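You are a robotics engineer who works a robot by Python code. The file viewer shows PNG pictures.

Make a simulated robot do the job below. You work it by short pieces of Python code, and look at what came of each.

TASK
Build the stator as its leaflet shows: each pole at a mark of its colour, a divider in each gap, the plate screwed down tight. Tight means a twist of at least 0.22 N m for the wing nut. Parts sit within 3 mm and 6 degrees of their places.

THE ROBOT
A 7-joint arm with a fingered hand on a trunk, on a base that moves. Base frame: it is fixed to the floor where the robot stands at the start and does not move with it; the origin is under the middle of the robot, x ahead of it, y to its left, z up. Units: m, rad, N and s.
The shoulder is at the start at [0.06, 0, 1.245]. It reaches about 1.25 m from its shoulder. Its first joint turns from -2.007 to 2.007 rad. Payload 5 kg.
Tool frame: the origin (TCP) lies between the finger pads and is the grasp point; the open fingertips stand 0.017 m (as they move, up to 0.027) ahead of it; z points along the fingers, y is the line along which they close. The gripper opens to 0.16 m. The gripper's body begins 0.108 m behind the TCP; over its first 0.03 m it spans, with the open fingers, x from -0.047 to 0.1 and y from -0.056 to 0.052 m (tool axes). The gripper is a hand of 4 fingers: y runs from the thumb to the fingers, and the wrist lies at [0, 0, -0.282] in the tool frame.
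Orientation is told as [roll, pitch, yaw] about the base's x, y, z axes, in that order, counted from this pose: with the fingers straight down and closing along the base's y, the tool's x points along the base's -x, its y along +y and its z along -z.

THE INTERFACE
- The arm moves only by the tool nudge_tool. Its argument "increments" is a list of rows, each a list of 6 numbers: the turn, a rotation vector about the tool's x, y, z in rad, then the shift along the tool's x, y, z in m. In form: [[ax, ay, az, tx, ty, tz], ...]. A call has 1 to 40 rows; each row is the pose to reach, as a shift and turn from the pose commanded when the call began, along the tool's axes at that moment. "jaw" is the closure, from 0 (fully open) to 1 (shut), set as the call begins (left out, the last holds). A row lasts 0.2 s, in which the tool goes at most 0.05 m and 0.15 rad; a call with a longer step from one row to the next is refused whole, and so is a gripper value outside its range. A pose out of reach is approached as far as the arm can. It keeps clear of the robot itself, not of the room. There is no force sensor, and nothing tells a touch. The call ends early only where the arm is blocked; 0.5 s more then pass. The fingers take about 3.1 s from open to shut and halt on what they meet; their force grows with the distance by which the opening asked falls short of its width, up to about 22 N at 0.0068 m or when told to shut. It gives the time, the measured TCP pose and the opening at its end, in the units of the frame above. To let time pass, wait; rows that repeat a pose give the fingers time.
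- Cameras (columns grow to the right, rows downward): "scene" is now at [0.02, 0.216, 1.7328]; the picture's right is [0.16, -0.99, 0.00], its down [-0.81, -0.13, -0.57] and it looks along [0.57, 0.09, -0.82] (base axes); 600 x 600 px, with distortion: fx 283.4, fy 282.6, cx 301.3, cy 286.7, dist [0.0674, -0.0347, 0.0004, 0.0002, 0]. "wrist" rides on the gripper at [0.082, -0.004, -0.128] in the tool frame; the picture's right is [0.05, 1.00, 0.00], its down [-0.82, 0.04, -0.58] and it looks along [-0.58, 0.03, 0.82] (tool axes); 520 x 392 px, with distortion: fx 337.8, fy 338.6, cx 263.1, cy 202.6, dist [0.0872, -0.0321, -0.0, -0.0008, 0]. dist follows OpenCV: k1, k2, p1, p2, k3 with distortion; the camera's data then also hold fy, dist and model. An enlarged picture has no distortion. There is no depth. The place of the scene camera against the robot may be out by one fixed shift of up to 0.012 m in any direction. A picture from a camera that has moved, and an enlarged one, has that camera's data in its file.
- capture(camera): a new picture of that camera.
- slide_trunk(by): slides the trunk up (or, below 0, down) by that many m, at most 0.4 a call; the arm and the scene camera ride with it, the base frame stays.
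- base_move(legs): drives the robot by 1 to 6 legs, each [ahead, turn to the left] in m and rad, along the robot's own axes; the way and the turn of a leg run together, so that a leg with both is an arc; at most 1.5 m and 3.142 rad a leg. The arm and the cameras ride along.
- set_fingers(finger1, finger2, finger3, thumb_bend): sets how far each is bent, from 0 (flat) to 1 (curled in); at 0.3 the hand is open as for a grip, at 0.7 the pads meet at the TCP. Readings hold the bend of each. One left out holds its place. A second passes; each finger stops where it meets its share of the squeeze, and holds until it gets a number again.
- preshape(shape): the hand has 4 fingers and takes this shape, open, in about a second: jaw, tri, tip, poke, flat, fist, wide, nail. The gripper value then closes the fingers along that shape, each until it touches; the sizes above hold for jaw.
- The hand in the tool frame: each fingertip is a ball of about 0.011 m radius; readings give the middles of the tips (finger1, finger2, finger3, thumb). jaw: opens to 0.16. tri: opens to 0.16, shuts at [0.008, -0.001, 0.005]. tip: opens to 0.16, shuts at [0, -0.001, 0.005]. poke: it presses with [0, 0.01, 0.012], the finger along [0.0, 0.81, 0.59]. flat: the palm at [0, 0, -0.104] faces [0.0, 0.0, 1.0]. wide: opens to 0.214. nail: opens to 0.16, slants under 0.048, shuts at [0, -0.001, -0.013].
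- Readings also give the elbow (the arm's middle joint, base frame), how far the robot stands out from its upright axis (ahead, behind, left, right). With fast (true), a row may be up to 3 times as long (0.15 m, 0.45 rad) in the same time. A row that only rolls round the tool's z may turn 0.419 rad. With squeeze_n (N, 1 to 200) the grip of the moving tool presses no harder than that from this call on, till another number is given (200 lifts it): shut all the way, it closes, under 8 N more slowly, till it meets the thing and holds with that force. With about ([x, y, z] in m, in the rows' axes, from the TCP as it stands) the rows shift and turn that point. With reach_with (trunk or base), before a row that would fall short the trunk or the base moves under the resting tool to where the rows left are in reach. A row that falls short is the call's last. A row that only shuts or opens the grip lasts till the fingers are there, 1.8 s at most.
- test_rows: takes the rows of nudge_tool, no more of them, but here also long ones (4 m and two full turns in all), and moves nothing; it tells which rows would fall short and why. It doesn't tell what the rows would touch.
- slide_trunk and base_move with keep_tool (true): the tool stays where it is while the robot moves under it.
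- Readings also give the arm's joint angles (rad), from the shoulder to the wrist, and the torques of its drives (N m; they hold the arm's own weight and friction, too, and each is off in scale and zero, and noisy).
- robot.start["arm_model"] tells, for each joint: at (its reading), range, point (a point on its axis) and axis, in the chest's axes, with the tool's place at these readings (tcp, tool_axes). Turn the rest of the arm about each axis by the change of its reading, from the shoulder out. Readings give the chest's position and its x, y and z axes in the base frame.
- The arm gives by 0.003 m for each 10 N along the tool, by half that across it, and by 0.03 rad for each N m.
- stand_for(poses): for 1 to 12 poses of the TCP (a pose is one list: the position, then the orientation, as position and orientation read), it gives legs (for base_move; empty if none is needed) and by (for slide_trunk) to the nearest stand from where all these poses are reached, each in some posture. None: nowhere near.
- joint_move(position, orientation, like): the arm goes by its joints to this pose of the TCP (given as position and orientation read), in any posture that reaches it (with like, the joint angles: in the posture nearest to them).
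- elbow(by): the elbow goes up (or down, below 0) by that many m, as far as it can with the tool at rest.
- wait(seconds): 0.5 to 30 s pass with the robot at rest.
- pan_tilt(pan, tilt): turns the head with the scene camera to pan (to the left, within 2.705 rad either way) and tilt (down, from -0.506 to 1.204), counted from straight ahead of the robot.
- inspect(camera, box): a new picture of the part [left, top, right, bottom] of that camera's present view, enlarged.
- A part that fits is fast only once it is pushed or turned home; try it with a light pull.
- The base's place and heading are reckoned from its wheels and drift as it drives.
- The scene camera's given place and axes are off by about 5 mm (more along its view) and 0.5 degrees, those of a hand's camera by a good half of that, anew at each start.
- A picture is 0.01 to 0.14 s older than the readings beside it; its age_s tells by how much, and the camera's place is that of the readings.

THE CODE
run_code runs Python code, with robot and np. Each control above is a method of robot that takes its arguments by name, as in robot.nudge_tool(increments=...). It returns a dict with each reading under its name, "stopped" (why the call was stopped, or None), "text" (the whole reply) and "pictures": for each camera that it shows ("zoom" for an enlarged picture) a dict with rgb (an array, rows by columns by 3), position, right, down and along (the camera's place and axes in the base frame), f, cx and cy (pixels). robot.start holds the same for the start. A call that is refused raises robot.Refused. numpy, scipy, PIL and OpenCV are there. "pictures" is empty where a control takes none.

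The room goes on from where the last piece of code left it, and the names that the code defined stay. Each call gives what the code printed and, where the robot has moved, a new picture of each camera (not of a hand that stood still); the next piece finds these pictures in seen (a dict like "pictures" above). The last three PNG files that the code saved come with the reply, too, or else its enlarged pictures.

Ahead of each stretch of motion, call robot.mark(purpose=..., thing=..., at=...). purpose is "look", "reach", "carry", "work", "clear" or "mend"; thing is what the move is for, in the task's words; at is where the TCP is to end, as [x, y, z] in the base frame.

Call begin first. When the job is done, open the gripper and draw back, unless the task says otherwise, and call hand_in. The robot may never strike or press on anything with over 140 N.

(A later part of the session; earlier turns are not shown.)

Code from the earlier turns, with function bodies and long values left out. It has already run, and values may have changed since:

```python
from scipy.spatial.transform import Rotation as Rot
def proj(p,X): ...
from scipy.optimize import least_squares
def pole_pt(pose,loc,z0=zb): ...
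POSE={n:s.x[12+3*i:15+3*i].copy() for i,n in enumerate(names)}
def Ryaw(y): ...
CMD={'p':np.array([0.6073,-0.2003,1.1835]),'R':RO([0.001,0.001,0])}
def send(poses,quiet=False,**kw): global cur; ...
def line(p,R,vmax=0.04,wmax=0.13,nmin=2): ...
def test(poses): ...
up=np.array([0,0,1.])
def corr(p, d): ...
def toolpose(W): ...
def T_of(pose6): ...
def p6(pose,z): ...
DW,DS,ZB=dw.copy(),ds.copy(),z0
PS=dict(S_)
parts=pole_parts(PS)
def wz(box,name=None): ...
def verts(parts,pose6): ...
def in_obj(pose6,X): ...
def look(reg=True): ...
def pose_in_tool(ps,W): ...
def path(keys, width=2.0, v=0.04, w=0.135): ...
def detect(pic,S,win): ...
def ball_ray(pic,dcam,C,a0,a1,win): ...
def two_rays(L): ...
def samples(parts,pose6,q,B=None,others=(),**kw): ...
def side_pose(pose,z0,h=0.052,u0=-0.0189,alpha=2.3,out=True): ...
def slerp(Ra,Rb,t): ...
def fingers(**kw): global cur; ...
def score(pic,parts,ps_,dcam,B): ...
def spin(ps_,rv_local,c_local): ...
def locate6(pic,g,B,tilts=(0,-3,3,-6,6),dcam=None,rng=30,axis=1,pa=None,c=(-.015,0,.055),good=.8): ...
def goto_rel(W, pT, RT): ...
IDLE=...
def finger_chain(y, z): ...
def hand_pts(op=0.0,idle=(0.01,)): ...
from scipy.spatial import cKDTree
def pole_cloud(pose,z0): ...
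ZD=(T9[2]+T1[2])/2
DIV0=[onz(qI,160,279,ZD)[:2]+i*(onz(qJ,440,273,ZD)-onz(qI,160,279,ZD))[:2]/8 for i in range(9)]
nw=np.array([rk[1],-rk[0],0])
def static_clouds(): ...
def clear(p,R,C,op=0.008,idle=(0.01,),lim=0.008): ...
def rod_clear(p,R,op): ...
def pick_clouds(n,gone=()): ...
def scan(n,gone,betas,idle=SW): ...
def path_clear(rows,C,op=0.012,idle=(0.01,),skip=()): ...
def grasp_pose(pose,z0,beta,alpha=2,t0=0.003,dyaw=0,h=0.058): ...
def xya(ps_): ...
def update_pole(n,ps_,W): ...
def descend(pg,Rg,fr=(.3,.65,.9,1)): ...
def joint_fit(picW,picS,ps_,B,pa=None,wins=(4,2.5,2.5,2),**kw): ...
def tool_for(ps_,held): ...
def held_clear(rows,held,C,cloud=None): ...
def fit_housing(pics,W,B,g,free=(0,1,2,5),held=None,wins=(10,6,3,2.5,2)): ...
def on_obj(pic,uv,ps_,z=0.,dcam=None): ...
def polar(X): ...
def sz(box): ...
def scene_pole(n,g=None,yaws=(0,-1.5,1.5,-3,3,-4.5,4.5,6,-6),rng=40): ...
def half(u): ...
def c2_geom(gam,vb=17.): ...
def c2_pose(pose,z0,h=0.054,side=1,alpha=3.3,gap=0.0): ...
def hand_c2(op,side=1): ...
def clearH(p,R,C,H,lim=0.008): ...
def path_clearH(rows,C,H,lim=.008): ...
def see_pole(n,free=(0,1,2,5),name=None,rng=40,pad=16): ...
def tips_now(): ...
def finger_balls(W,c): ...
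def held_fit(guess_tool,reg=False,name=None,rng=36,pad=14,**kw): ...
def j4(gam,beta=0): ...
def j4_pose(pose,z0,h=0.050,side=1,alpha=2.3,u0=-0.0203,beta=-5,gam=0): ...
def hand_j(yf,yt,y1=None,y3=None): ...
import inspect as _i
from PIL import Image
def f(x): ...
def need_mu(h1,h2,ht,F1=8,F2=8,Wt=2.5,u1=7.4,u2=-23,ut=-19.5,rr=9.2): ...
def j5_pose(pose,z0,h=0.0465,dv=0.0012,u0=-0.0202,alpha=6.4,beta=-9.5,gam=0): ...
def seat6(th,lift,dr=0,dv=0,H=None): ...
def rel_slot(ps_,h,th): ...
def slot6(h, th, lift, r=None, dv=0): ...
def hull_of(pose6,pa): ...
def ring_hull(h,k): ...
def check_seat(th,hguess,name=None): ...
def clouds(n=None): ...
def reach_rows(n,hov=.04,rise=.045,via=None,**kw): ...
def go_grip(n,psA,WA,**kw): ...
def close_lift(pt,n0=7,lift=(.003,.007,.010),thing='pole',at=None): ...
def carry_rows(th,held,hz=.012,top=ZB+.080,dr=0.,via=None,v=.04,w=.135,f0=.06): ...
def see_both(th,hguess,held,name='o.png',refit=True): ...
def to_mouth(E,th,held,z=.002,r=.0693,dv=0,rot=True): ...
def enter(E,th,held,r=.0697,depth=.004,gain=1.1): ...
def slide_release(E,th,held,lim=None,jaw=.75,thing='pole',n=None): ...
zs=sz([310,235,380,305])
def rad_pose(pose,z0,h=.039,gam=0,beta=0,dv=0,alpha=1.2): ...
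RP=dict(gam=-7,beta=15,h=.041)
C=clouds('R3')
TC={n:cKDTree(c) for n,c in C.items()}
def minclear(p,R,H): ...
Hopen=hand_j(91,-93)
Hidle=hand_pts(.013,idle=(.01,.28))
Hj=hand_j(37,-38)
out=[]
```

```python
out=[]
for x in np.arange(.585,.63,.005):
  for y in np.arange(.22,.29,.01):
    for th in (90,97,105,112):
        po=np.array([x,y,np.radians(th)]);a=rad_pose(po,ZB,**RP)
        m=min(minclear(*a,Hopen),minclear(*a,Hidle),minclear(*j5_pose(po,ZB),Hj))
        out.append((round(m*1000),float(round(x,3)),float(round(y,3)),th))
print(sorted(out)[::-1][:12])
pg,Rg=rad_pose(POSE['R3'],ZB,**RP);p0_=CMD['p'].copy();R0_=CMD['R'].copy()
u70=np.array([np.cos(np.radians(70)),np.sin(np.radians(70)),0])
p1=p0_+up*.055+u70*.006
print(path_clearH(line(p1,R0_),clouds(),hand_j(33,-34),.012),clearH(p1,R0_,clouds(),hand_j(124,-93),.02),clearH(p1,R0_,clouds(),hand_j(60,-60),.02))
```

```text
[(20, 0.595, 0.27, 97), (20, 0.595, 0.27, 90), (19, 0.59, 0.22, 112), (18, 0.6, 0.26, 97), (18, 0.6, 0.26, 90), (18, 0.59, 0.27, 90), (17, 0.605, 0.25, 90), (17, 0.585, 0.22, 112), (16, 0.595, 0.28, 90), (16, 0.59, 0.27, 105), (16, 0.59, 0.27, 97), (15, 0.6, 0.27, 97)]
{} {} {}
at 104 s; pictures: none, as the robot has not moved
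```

```python
SPOT=np.array([.597,.266,np.radians(97)])
robot.mark(purpose='reach',thing='red pole',at=[float(v) for v in pg])
send([(p0_+(p1-p0_)*f_,R0_) for f_ in(.4,.85,1)],quiet=True)
cur=robot.preshape(shape='tip');print(cur['fingertips'])
ph=pg+up*.05
rows=path([(np.r_[.66,.33,p1[2]+.03],slerp(R0_,Rg,.55),.04),(ph+up*.02,Rg,.04),(ph,Rg,.015)],width=2.0)
print(len(rows),path_clearH(rows[:5],clouds(),hand_pts(.11),.02),path_clearH(rows[5:],clouds(),hand_pts(.05),.02),test(rows))
```

```text
[[0.0299, 0.1161, -0.0073], [-0.0005, 0.0887, 0.0069], [-0.0295, 0.1212, -0.0105], [0.0, -0.0886, 0.0046]]
14 {'thumb/rod': (7.3, 3)} {} every row is in reach
at 106 s; pictures: scene, wrist
```

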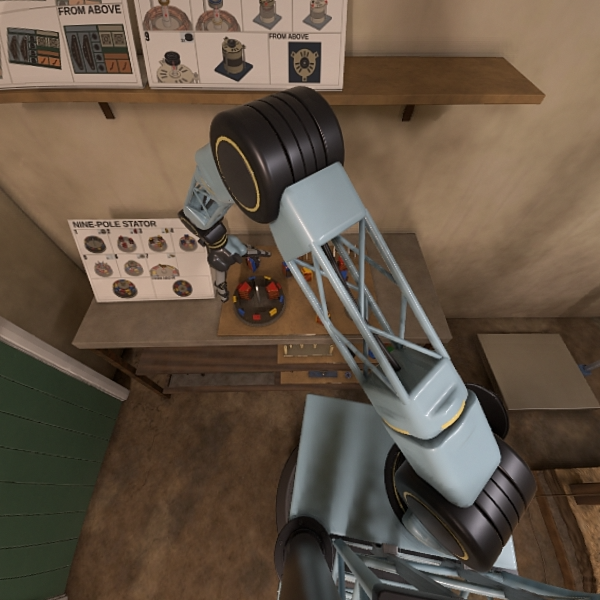

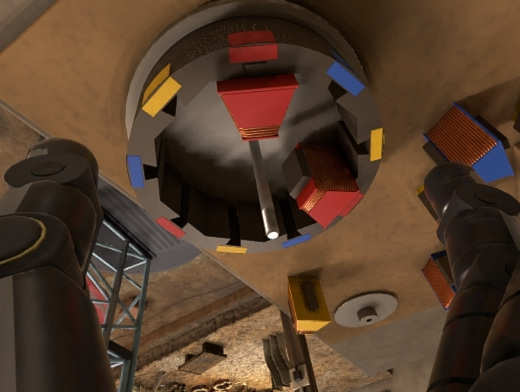

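```python
rows=path([(np.r_[.60,.43,p1[2]+.035],slerp(R0_,Rg,.25),.035),(np.r_[.70,.26,p1[2]+.02],slerp(R0_,Rg,.8),.04),(ph+up*.012,Rg,.04),(ph,Rg,.015)],width=2.0)
print(len(rows),path_clearH(rows[:6],clouds(),hand_pts(.11),.025),path_clearH(rows[5:],clouds(),hand_pts(.05),.02))
send(rows,jaw=0.61);print(cur['fingertips'])
psA,WA,BA,picA=see_pole('R3',name='o.png')
Image.fromarray(WA['rgb']).resize((1040,784),Image.LANCZOS).save('w.png')
```

```text
14 {'thumb/rod': (23.7, 3)} {}
t 109.5 stop None pos [0.7582, 0.1648, 0.9293] ori [   1.43   14.84 -170.91] open 0.0621 
 meas-cmd mm [-0.5 -0.8  0. ] rot deg [-0.21  0.13 -0.04] 
 tips [0.0004, 0.0416, 0.0074] [-0.0001, -0.0448, 0.0039] q [-0.332, 0.763, -0.103, 1.852, 0.072, 0.274, 1.618] tau [-0.28, -38.92, -1.32, -10.58, -0.25, -0.53, 0.08] elbow [0.418, 0.1197, 1.58] chest z 1.2454
[[0.0303, 0.1222, -0.0123], [0.0004, 0.0416, 0.0074], [-0.0306, 0.1221, -0.0131], [-0.0001, -0.0448, 0.0039]]
R3 [0.7564 0.1836 0.8332] [  0.     0.   105.69] 158 0.19 0.71 
 tips [[-142.0, -8.4, 118.0], [-59.8, 5.6, 89.2], [-135.2, 49.4, 103.2], [26.2, -4.1, 90.5]]
at 110 s; pictures: scene, wrist, o.png, w.png
```

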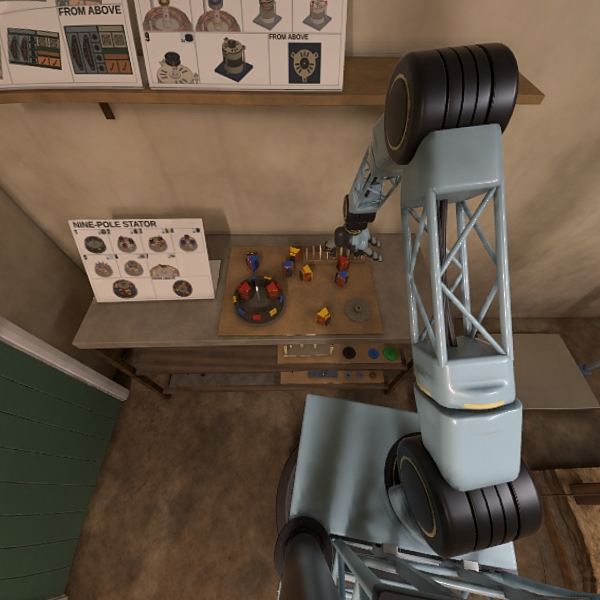

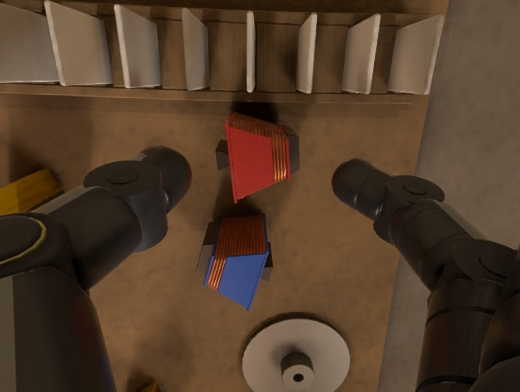

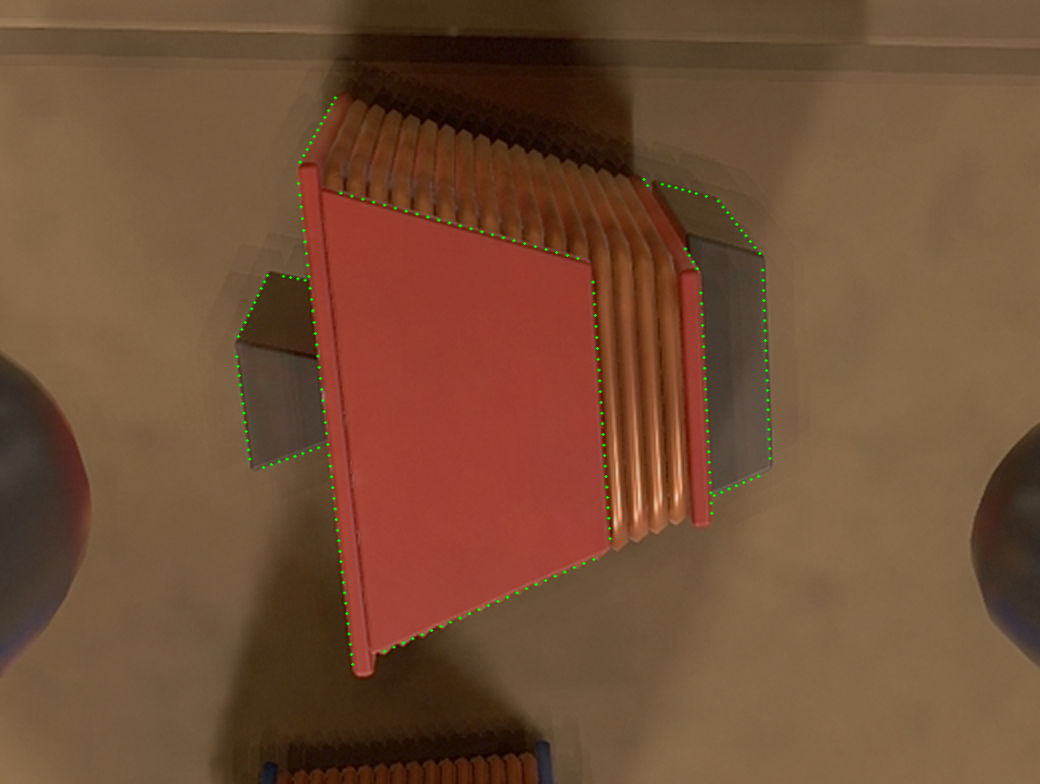

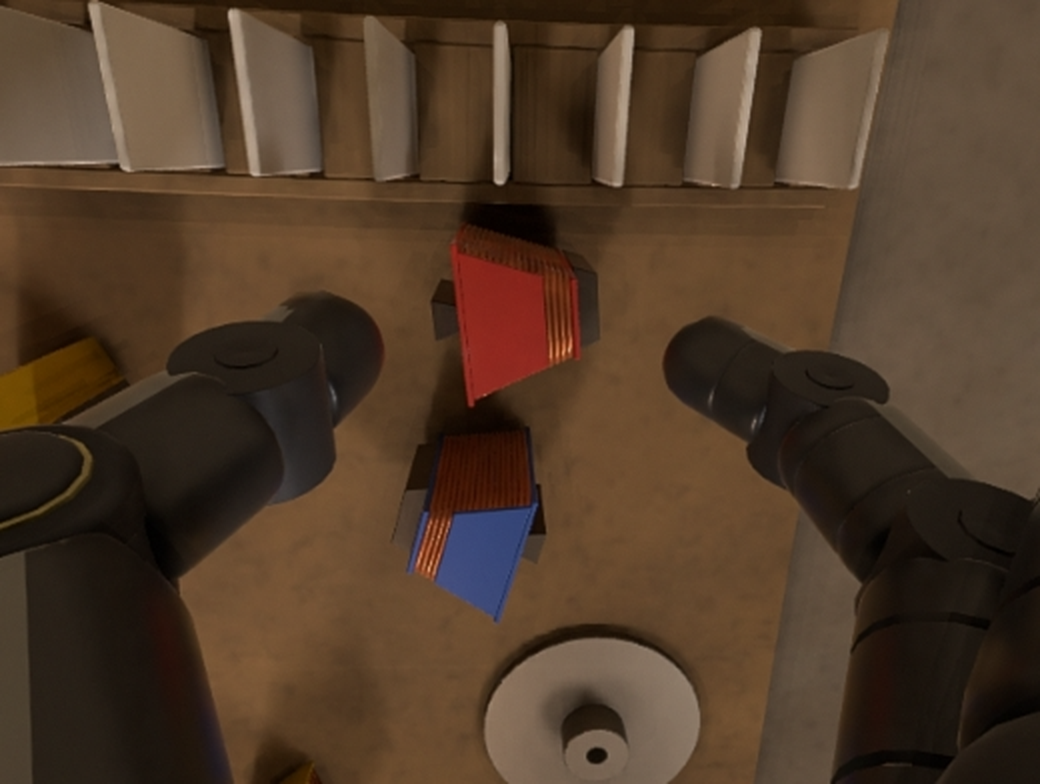

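```python
KEEP={'R3hover':dict(W=WA,cmd=(CMD['p'].copy(),CMD['R'].copy()),z=[wz(b) for b in([0,0,170,128],[140,0,310,128],[290,0,460,128],[225,297,365,392])])}
for i,z_ in enumerate(KEEP['R3hover']['z'][1:]): Image.fromarray(z_['rgb']).resize((1040,784),Image.LANCZOS).save('k%d.png'%i)
q=corr(WA,DW)
for a in DIV0[[4,5,6,7,8]] if isinstance(DIV0,np.ndarray) else DIV0[4:]: print(np.round(proj(q,[np.r_[a,ZD],np.r_[a+.031*nw[:2],ZD]])*2).tolist())
```

```text
[[382.0, 205.0], [372.0, 51.0]]
[[503.0, 208.0], [504.0, 56.0]]
[[622.0, 210.0], [633.0, 59.0]]
[[740.0, 211.0], [761.0, 60.0]]
[[860.0, 211.0], [891.0, 61.0]]
at 110 s; pictures: k0.png, k1.png, k2.png
```

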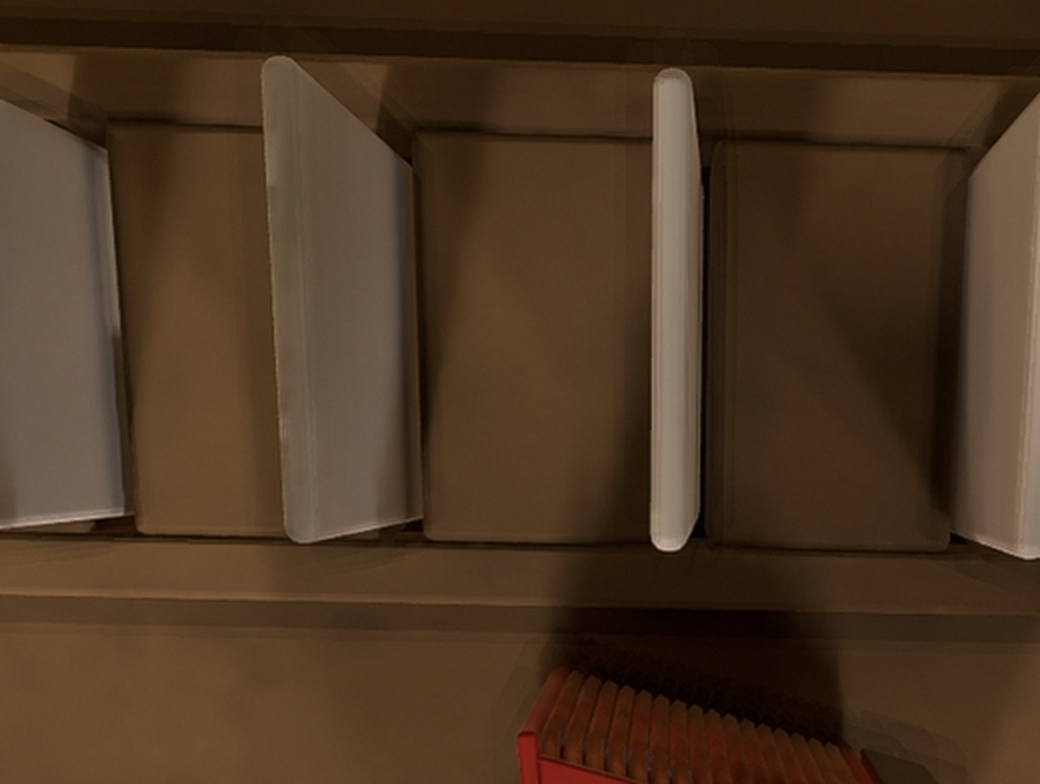

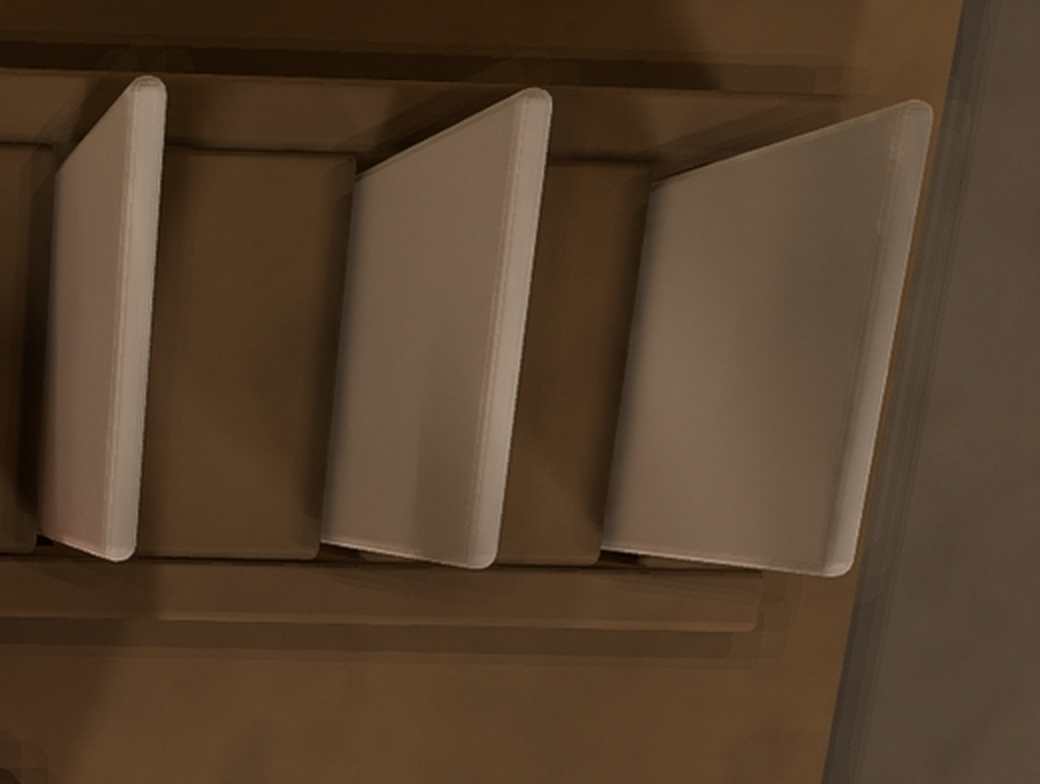

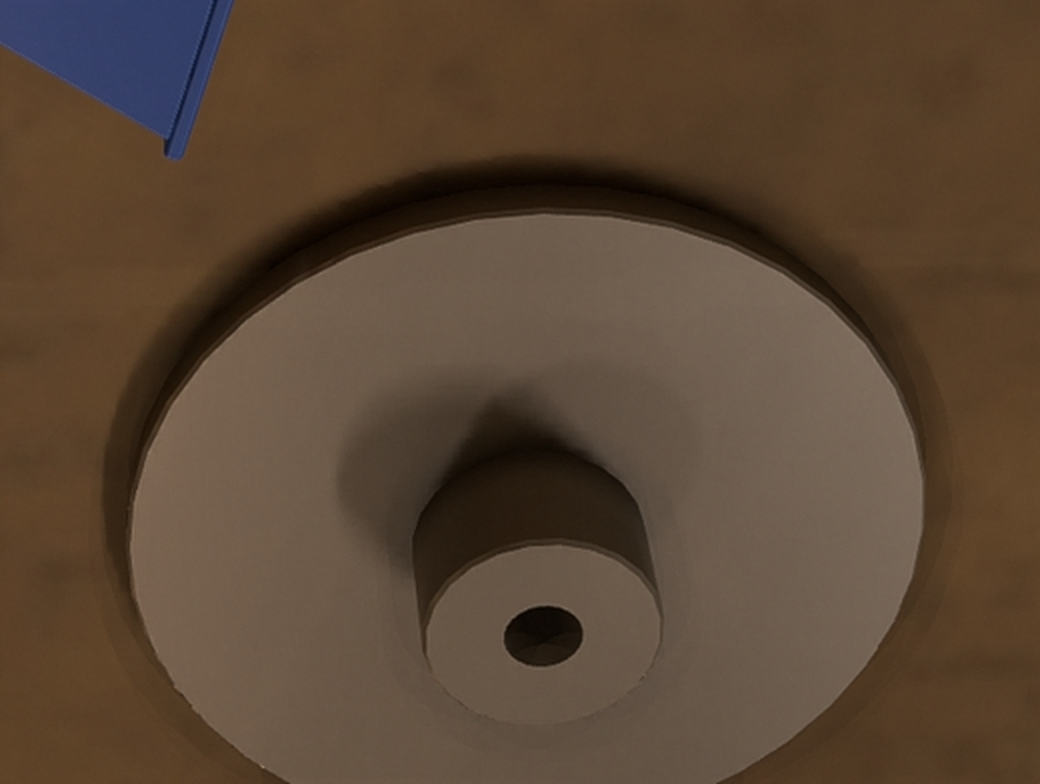

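```python
update_pole('R3',psA,WA)
pT,RT=rad_pose(xya(psA),psA[2],dv=.0015,**RP);pg,Rg=goto_rel(WA,pT,RT)
send(descend(pg,Rg))
psA,WA,BA,picA=see_pole('R3',name='o.png');ptA=pose_in_tool(psA,WA)
print(np.round(in_obj(ptA,np.array([[0,.032,.006],[0,-.034,.0045]]))*1000,1))
KEEP['R3low']=dict(W=WA,cmd=(CMD['p'].copy(),CMD['R'].copy()),z=[wz(b) for b in([0,0,170,128],[140,0,310,128],[290,0,460,128])])
```

```text
t 110.7 stop None pos [0.7569, 0.1665, 0.8788] ori [   0.86   14.9  -171.09] open 0.0621 
 meas-cmd mm [-0.7 -0.7 -1.1] rot deg [ 0.14  0.15 -0.06] 
 tips [0.0004, 0.0416, 0.0074] [-0.0001, -0.0448, 0.0039] q [-0.318, 0.843, -0.084, 1.838, 0.089, 0.206, 1.604] tau [-0.1, -40.7, -0.87, -8.83, -0.19, -0.46, -0.04] elbow [0.4422, 0.1237, 1.5434] chest z 1.2454
R3 [0.7564 0.1853 0.8344] [  0.     0.   105.86] 164 0.33 0.77 
 tips [[-140.3, -8.0, 66.4], [-57.8, 5.8, 38.5], [-133.2, 49.8, 51.7], [28.1, -4.0, 40.6]]
[[-48.2   5.   39.7]
 [ 17.3  -2.8  40.2]]
at 111 s; pictures: scene, wrist, o.png
```

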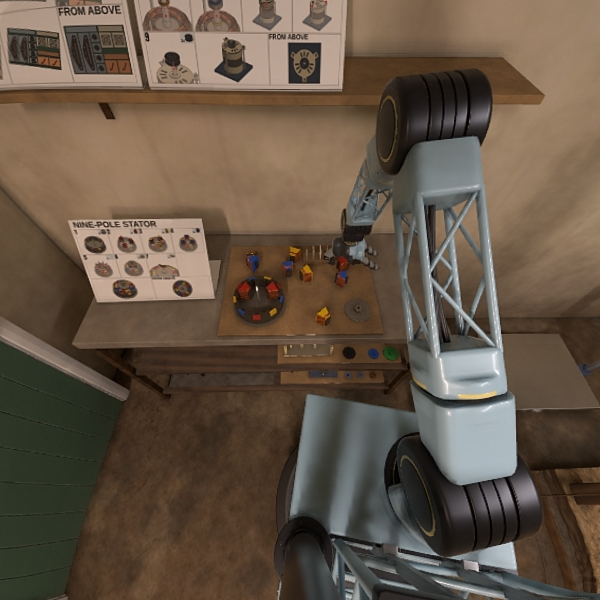

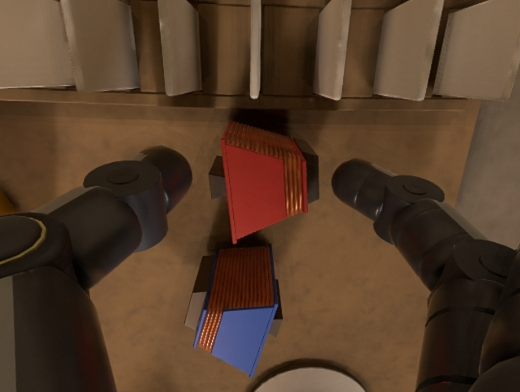

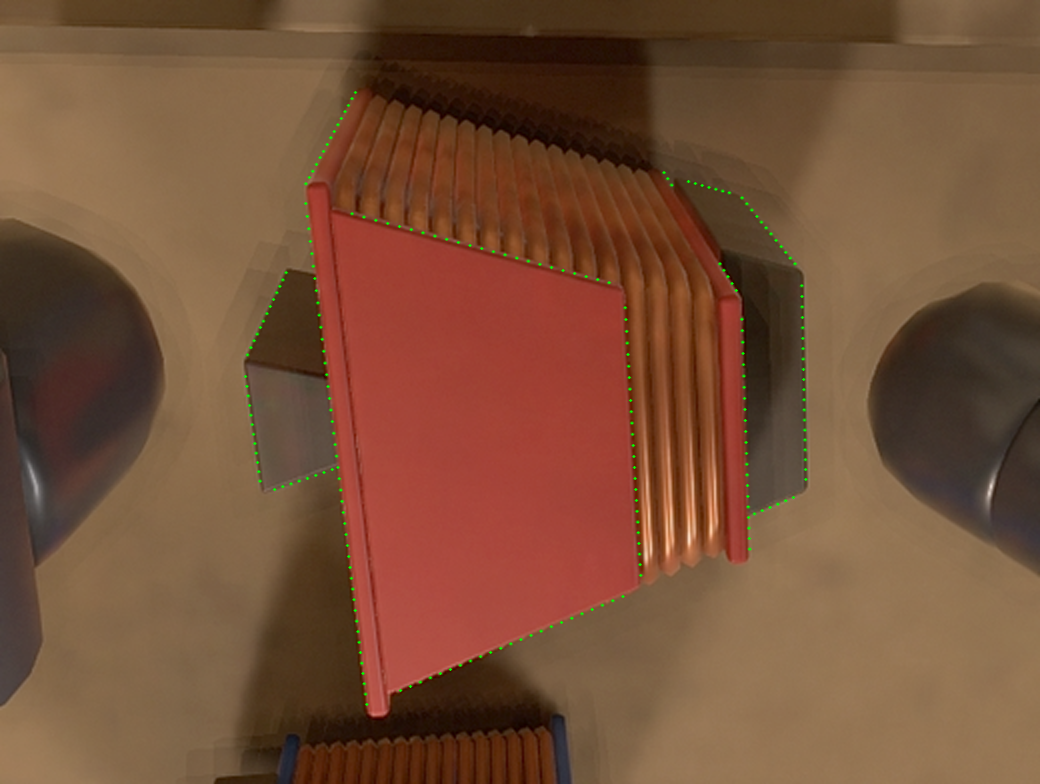

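```python
pg=CMD['p'].copy();Rg=CMD['R'].copy();vv=np.array([-np.sin(POSE['R3'][2]),np.cos(POSE['R3'][2]),0])
send([(pg,Rg)]*6,jaw=1.0,quiet=True);print(cur['time_s'],cur['fingertips'])
robot.mark(purpose='carry',thing='red pole',at=[float(v) for v in rad_pose(SPOT,ZB,**RP)[0]])
send([(pg+up*d+vv*d*.3,Rg) for d in(.003,.006,.008)],quiet=True);print(cur['time_s'],cur['fingertips'])
ptC,psC,WC,BC,picC=held_fit(ptA,name='o.png',good=.66)
```

```text
113.7 [[0.0302, 0.1023, 0.0032], [-0.0002, 0.0313, 0.0057], [-0.0298, 0.0994, 0.0029], [-0.0001, -0.0338, 0.0043]]
114.8 [[0.0302, 0.1023, 0.0032], [-0.0002, 0.0313, 0.0057], [-0.0298, 0.0994, 0.0029], [-0.0001, -0.0338, 0.0043]]
pole [0.7529 0.1831 0.8445] [ -0.31   0.16 104.85] 158 0.1 0.82 tips [[-121.9, -16.3, 50.4], [-48.4, 4.3, 39.4], [-113.0, 41.2, 35.5], [16.3, -2.4, 39.8]]
at 115 s; pictures: scene, wrist, o.png
```

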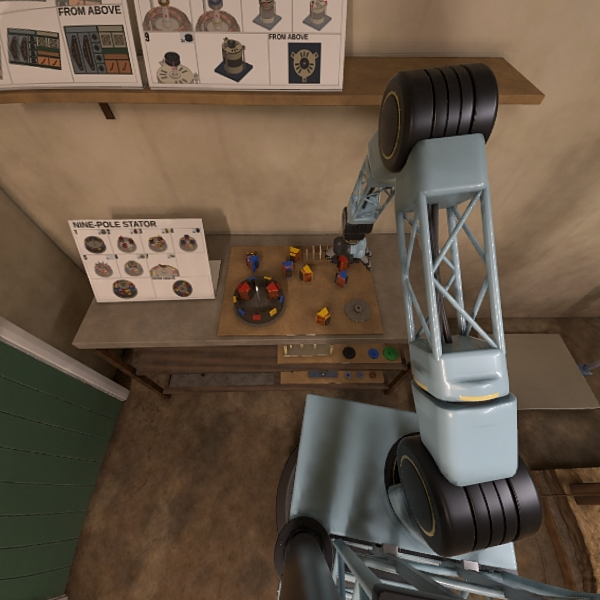

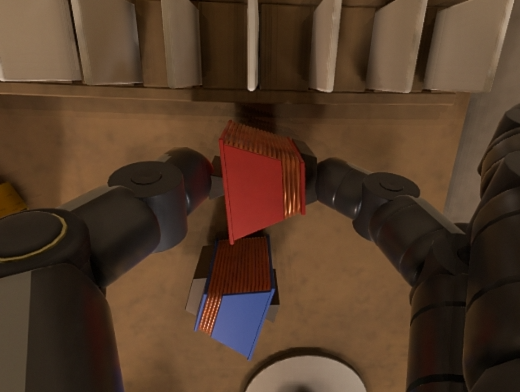

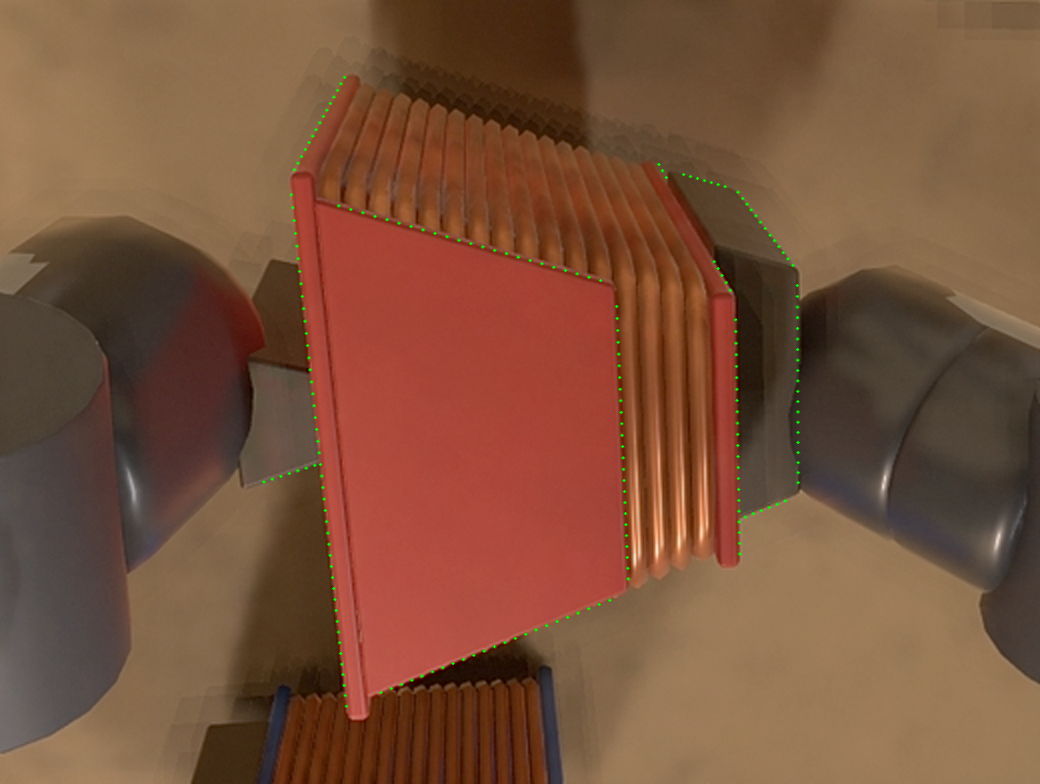

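```python
HELD=ptC
tg=p6(SPOT,ZB+.004);pe,Re=tool_for(tg,HELD);p0_=CMD['p'].copy();R0_=CMD['R'].copy();zt=pe[2]+.074
rows=path([(np.r_[p0_[:2]+(pe-p0_)[:2]*.06,zt],R0_,.024),(np.r_[p0_[:2]+(pe-p0_)[:2]*.9,zt],Re,.035),(pe+up*.012,Re,.025),(pe,Re,.008)],width=2.2)
C=clouds('R3');print(len(rows),held_clear(rows,HELD,C),path_clearH(rows,C,hand_pts(.012,idle=(.22,)),.015))
```

```text
14 {} {'f1/div': (11.3, 0)}
at 115 s; pictures: none, as the robot has not moved
```

```python
send(rows);print(cur['fingertips'])
ptC,psC,WC,BC,picC=held_fit(HELD,name='o.png',good=.66);print(verts(parts,psC)[:,2].min()-ZB,toolpose(WC)[0]-CMD['p'])
```

```text
t 118.3 stop None pos [0.5962, 0.249, 0.8821] ori [   0.74   14.73 -179.05] open 0.0001 
 meas-cmd mm [-0.6  0.2  0.3] rot deg [ 0.13 -0.08 -0.05] 
 tips [0.0003, 0.0065, 0.006] [0.0, -0.0122, 0.0044] q [-0.688, 0.745, -0.222, 2.143, 0.22, 0.051, 1.878] tau [-0.58, -34.91, -2.08, -6.59, -0.02, -0.35, 0.01] elbow [0.3519, 0.225, 1.5817] chest z 1.2442
[[0.0298, 0.1205, -0.0113], [0.0003, 0.0065, 0.006], [-0.0302, 0.124, -0.0137], [0.0, -0.0122, 0.0044]]
pole [0.6047 0.2612 0.8462] [-4.78  6.56 88.62] 20 0.23 0.11 tips [[-136.2, -26.5, 38.7], [-21.3, 3.1, 28.2], [-140.5, 32.9, 30.1], [-2.9, 3.9, 31.7]]
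0.011028185761332465 [0.0004 0.0012 0.0002]
at 118 s; pictures: scene, wrist, o.png
```

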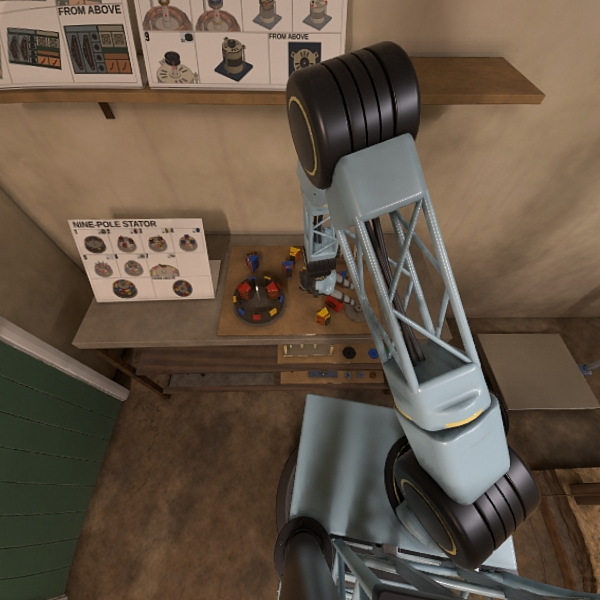

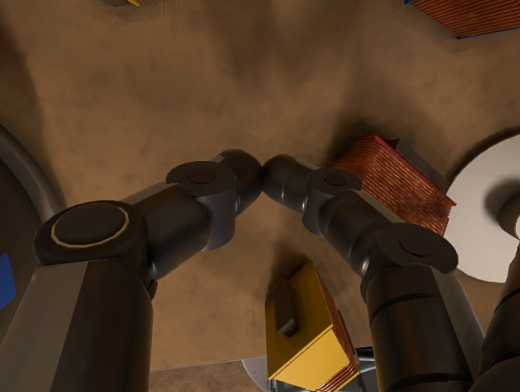

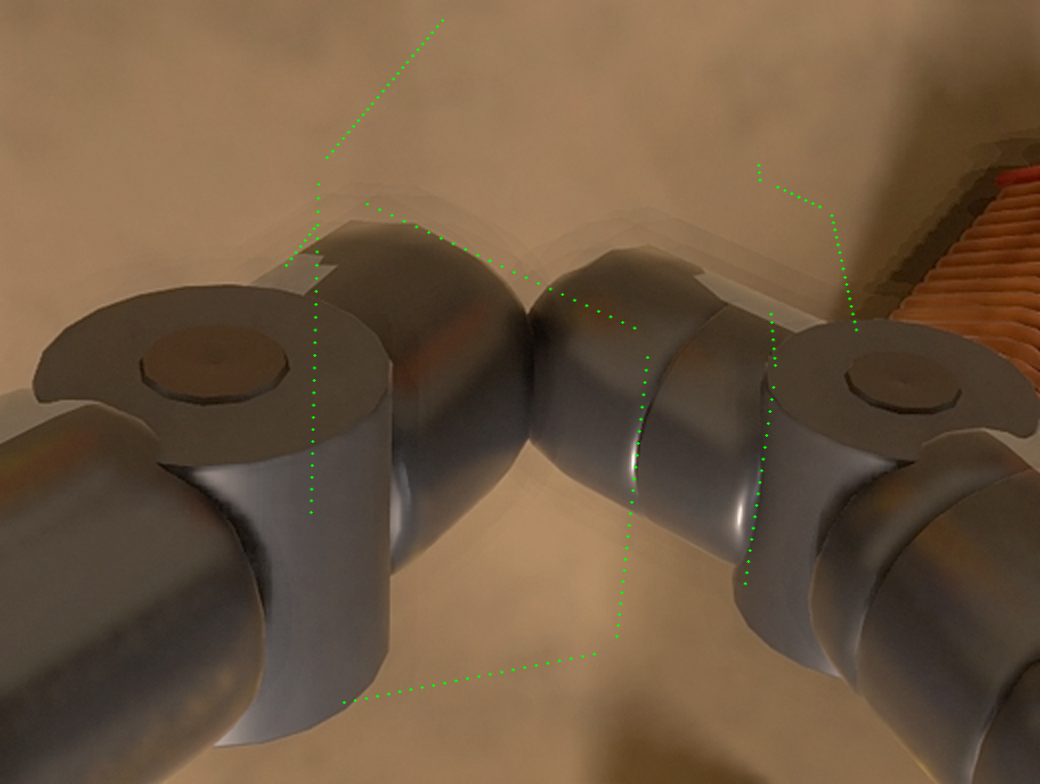

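```python
W,B=look();Image.fromarray(W['rgb']).resize((1040,784),Image.LANCZOS).save('w.png')
zR=wz([310,110,500,253]);Image.fromarray(zR['rgb']).resize((1040,784),Image.LANCZOS).save('z.png')
zs=sz([290,260,380,350]);Image.fromarray(zs['rgb']).resize((1000,1000),Image.LANCZOS).save('s.png')
print(cur['text'])
```

```text
time_s: 118.3
position: [0.5962, 0.249, 0.8821]
orientation: [0.013, 0.257, -3.125]
opening: 0.0001
shape: tip
bend: [0.04, 0.71, 0.02, 0.7]
fingertips: [[0.0298, 0.1205, -0.0113], [0.0003, 0.0065, 0.006], [-0.0302, 0.124, -0.0137], [0.0, -0.0122, 0.0044]]
joint angles: [-0.688, 0.745, -0.222, 2.143, 0.22, 0.051, 1.878]
joint torques: [-0.58, -34.91, -2.08, -6.59, -0.02, -0.35, 0.01]
elbow: [0.3519, 0.225, 1.5817]
joints allow a turn about the tool's z of: [2.269, -6.283]
trunk travel left (down, up): [-0.6, 0.39]
robot x, y, heading: [-0.0028, -0.0018, -0.003]
stands out: [0.662, 0.31, 0.35, 0.35]
chest position: [0.0001, -0.0005, 1.2442]
chest axes: [[1.0, 0.0, -0.0002], [0.0, 1.0, -0.0002], [0.0002, 0.0002, 1.0]]
head pan, tilt: [0.159, 0.96]
at 118 s; pictures: w.png, z.png, s.png
```

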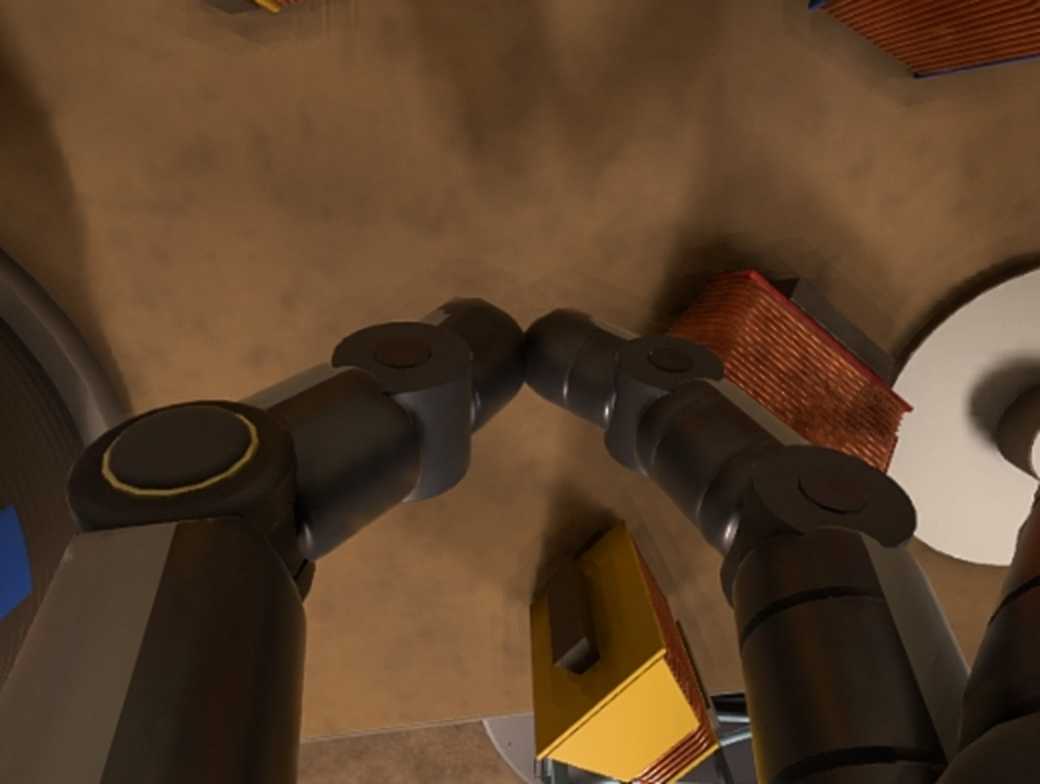

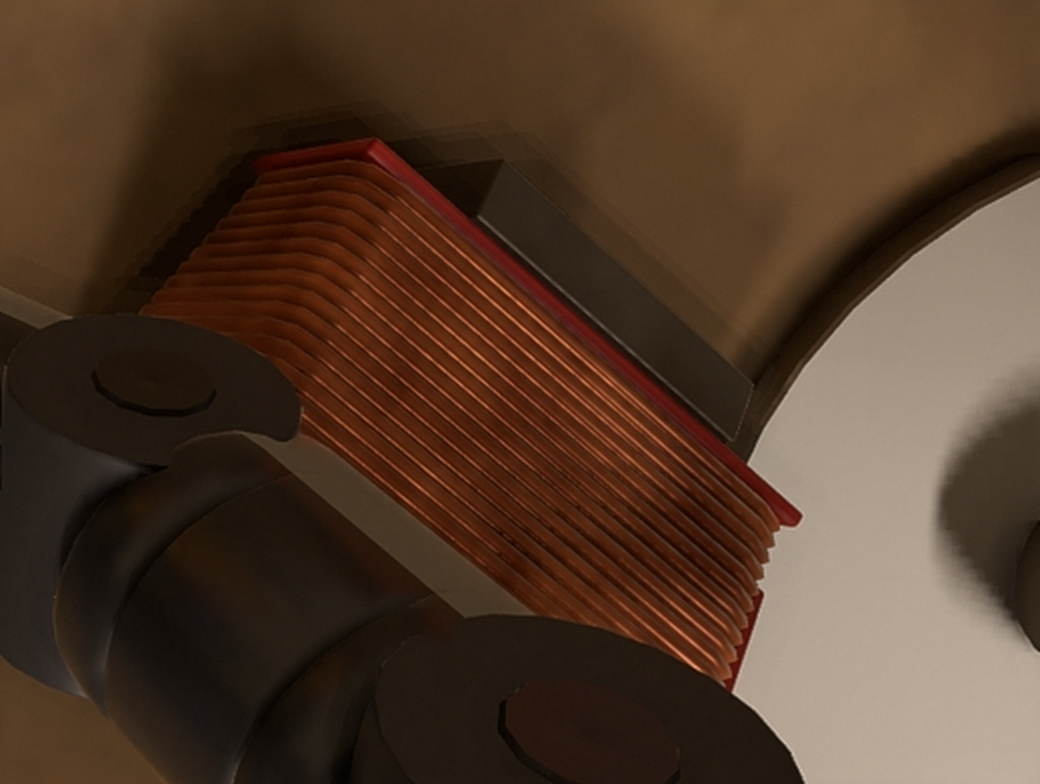

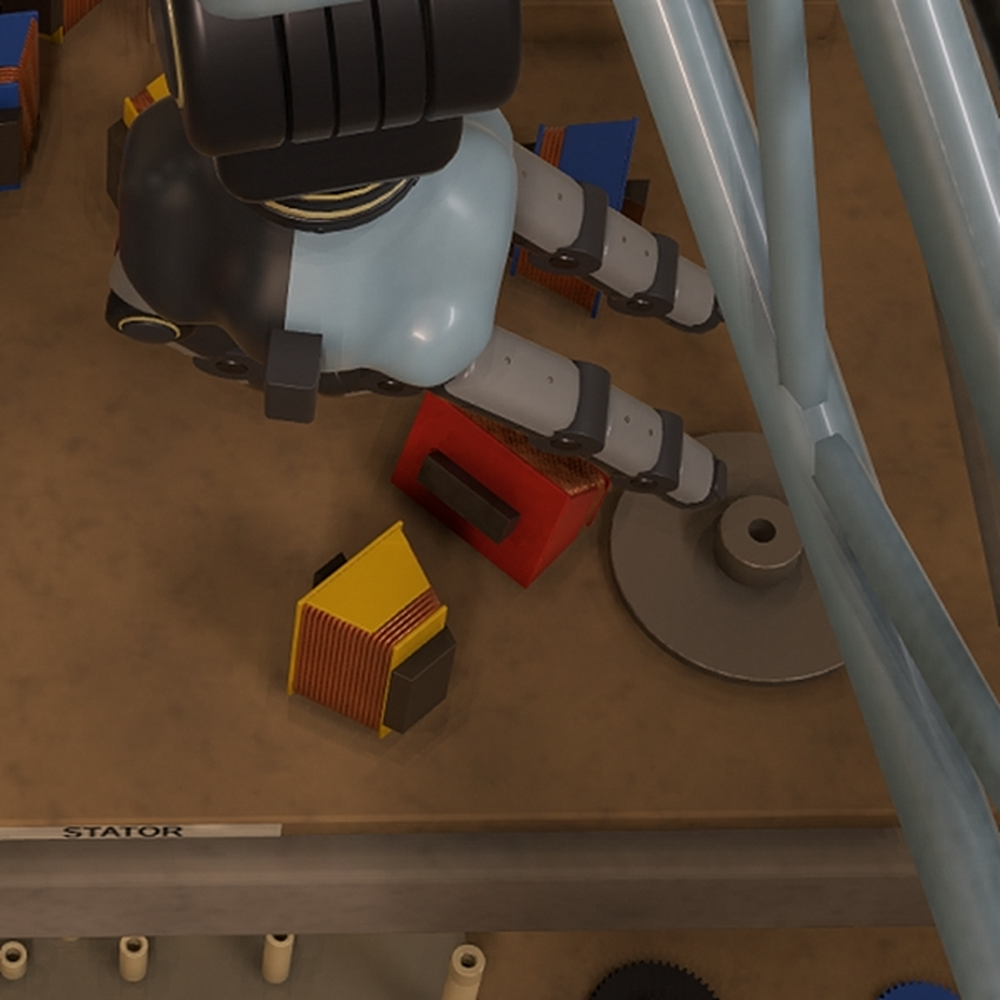

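```python
SC=robot.capture(camera='scene')['pictures']['scene'];qs=corr(zs,DS);qw=corr(zR,DW)
k=zs['rgb'].shape[1]/1000
Wo,Wi,D,H=[PS[a]/1000 for a in('Wo','Wi','D','H')]
best=None
for sg in(1,-1):   # sg: sign of v of the upper side
    cs=[([0,-sg*Wo/2,0],(391,481)),([0,-sg*Wo/2,H],(528,588)),([0,sg*Wo/2,H],(572,497)),([0,sg*Wo/2,0],(428,393))]
    cw=[([-D,sg*Wi/2,0],(377,140)),([-D,sg*Wi/2,H],(801,520)),([-D,-sg*Wi/2,0],(255,160)),([-.0394,sg*.0099,.0119],(504,161)),([-.0394,sg*.0099,.0477],(754,385))]
    def f(x):
        R,t=T_of(x);return np.r_[(proj(qs,np.array([c[0] for c in cs])@R.T+t)-np.array([c[1] for c in cs])*k).ravel(),(proj(qw,np.array([c[0] for c in cw])@R.T+t)-np.array([c[1] for c in cw])/2).ravel()]
    for tr in range(12):
        s=least_squares(f,np.r_[.59,.21,.85,Rot.random(random_state=tr).as_rotvec()],x_scale=[.001]*3+[.02]*3)
        if best is None or s.cost<best[0]: best=(s.cost,sg,s.x,s.fun)
print(best[0],best[1],best[2],np.round(best[3],1));L6=best[2];print(np.round(T_of(L6)[0],3),verts(parts,L6)[:,2].min()-ZB)
for n in('B2','Y1','Y3'):
    try: scene_pole(n)
    except Exception as e: print(n,e)
```

```text
35.76131037974715 -1 [ 0.5894  0.2136  0.8541 -0.2613 -1.8343  1.6677] [-1.3  0.8 -2.4  0.5 -3.3 -0.4 -0.8 -2.4  0.6  1.2  0.9 -3.9  4.5  1.4
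 -1.5  1.3 -1.3  0.3]
[[-0.777 -0.266 -0.571]
 [ 0.543  0.176 -0.821]
 [ 0.319 -0.948  0.007]] -0.0011795956026547927
B2 [0.6854 0.1513] [  0.     0.   -94.38] 77 0.11 0.38 moved [ 0.1 -0.1]
Y1 [0.5155 0.2276] [ 0.   0.  51.3] 138 0.2 0.68 moved [-0.1  0.2]
Y3 [0.6948 0.2931] [  0.     0.   -55.75] 37 0.16 0.16 moved [0.  0.2]
at 118 s; pictures: 385_zoom.png, 387_zoom.png, 389_zoom.png
```

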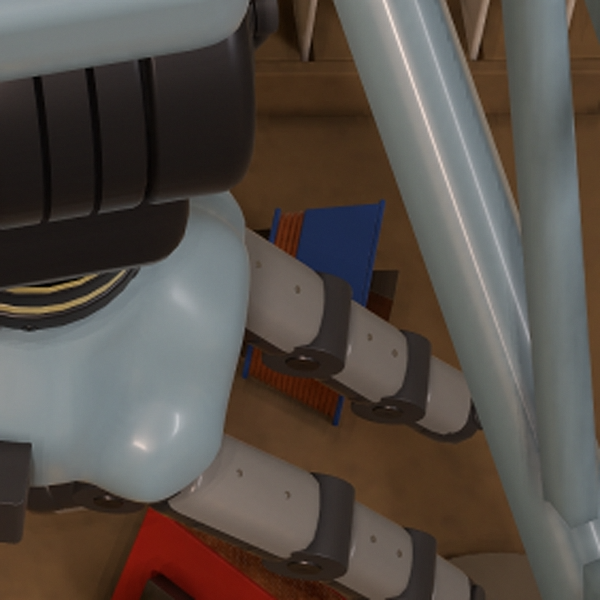

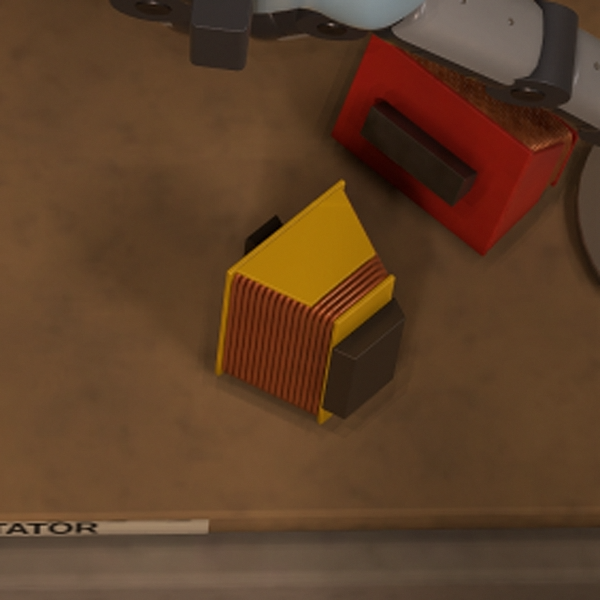

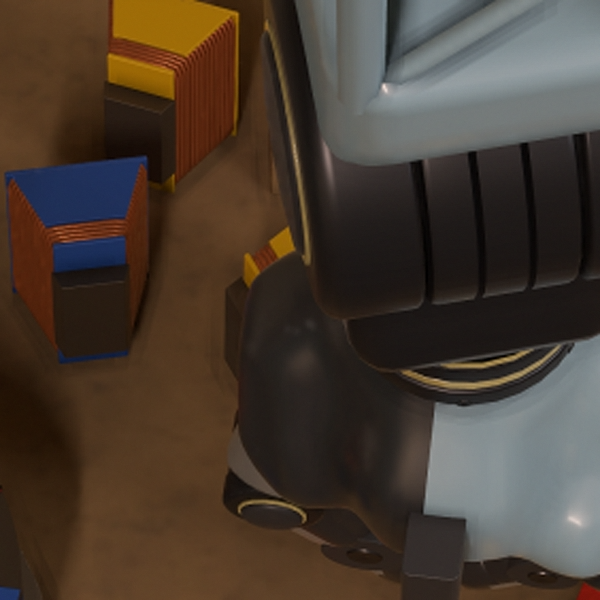

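```python
DIV0=np.array(DIV0)+.004*nw[:2]
def lie_frame(L):
    R,t=T_of(L);zc=R[:,2].copy();zc[2]=0;zc/=np.linalg.norm(zc);xb=R[:,0].copy();xb-=zc*(xb@zc);xb[2]=0;xb/=np.linalg.norm(xb)
    sg=-np.sign(R[2,1]);o=t+R@np.array([0,sg*.0223,0]);return o,xb,zc   # lower outer bottom corner, edge direction, long axis
def end_pose(L,s=.031,x=-.0193,alpha=3):
    o,xb,zc=lie_frame(L);c=o+xb*x+up*s+zc*.029
    R=Ryaw(np.arctan2(zc[1],zc[0])+np.pi/2+np.pi)@Rot.from_rotvec([np.radians(-alpha),0,0]).as_matrix()
    return c-R@np.array([0,-0.001,0.0051]),R
def swing(L,p,R,psi,lift=0):
    o,xb,zc=lie_frame(L);G=Rot.from_rotvec(np.cross(zc,up)*np.radians(psi)).as_matrix();return o+G@(p-o)+up*lift,G@R
L6[2]+=ZB-lie_frame(L6)[0][2]
pg,Rg=end_pose(L6);print(pg,Rg[:,1],lie_frame(L6))
C=clouds('R3');C['hub']=np.array([[.574+r_*np.cos(a),.095+r_*np.sin(a),ZB+z] for a in np.linspace(0,6.28,40) for r_,z in((.0125,.02),(.006,.02),(.0125,.012),(.047,.004),(.035,.004),(.024,.004))])
for psi in(0,15,30,40,45):
    p_,R_=swing(L6,pg,Rg,psi);H_=hand_pts(.023,idle=(.01,.22))
    print(psi,clearH(p_,R_,C,H_,.025),{k:round(float(((P@R_.T+p_)[:,2].min()-r_-ZB)*1000)) for k,(P,r_) in H_.items()})
print(test([(pg+up*.04,Rg),(pg,Rg)]+[swing(L6,pg,Rg,a) for a in(15,30,45)]))
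```

```text
[0.5824 0.1821 0.8695] [-0.5699 -0.8201  0.0523] (array([0.5835, 0.2175, 0.8333]), array([-0.8212,  0.5707,  0.    ]), array([-0.5707, -0.8212,  0.    ]))
0 {'f2/hub': 18.6, 'f1/hub': 12.4} {'thumb': 17, 'f2': 20, 'f1': 27, 'f3': 27, 'palm': 136, 'cam': 141, 'wrist': 194}
15 {} {'thumb': 14, 'f2': 36, 'f1': 60, 'f3': 60, 'palm': 125, 'cam': 139, 'wrist': 189}
30 {'thumb/Y3': 19.4} {'thumb': 8, 'f2': 49, 'f1': 87, 'f3': 87, 'palm': 104, 'cam': 126, 'wrist': 167}
40 {'thumb/Y3': 8.0} {'thumb': 4, 'f2': 55, 'f1': 102, 'f3': 102, 'palm': 86, 'cam': 112, 'wrist': 143}
45 {'thumb/Y3': 1.2, 'palm/Y3': 16.2} {'thumb': 1, 'f2': 58, 'f1': 108, 'f3': 108, 'palm': 76, 'cam': 103, 'wrist': 128}
every row is in reach
at 118 s; pictures: scene, wrist
```

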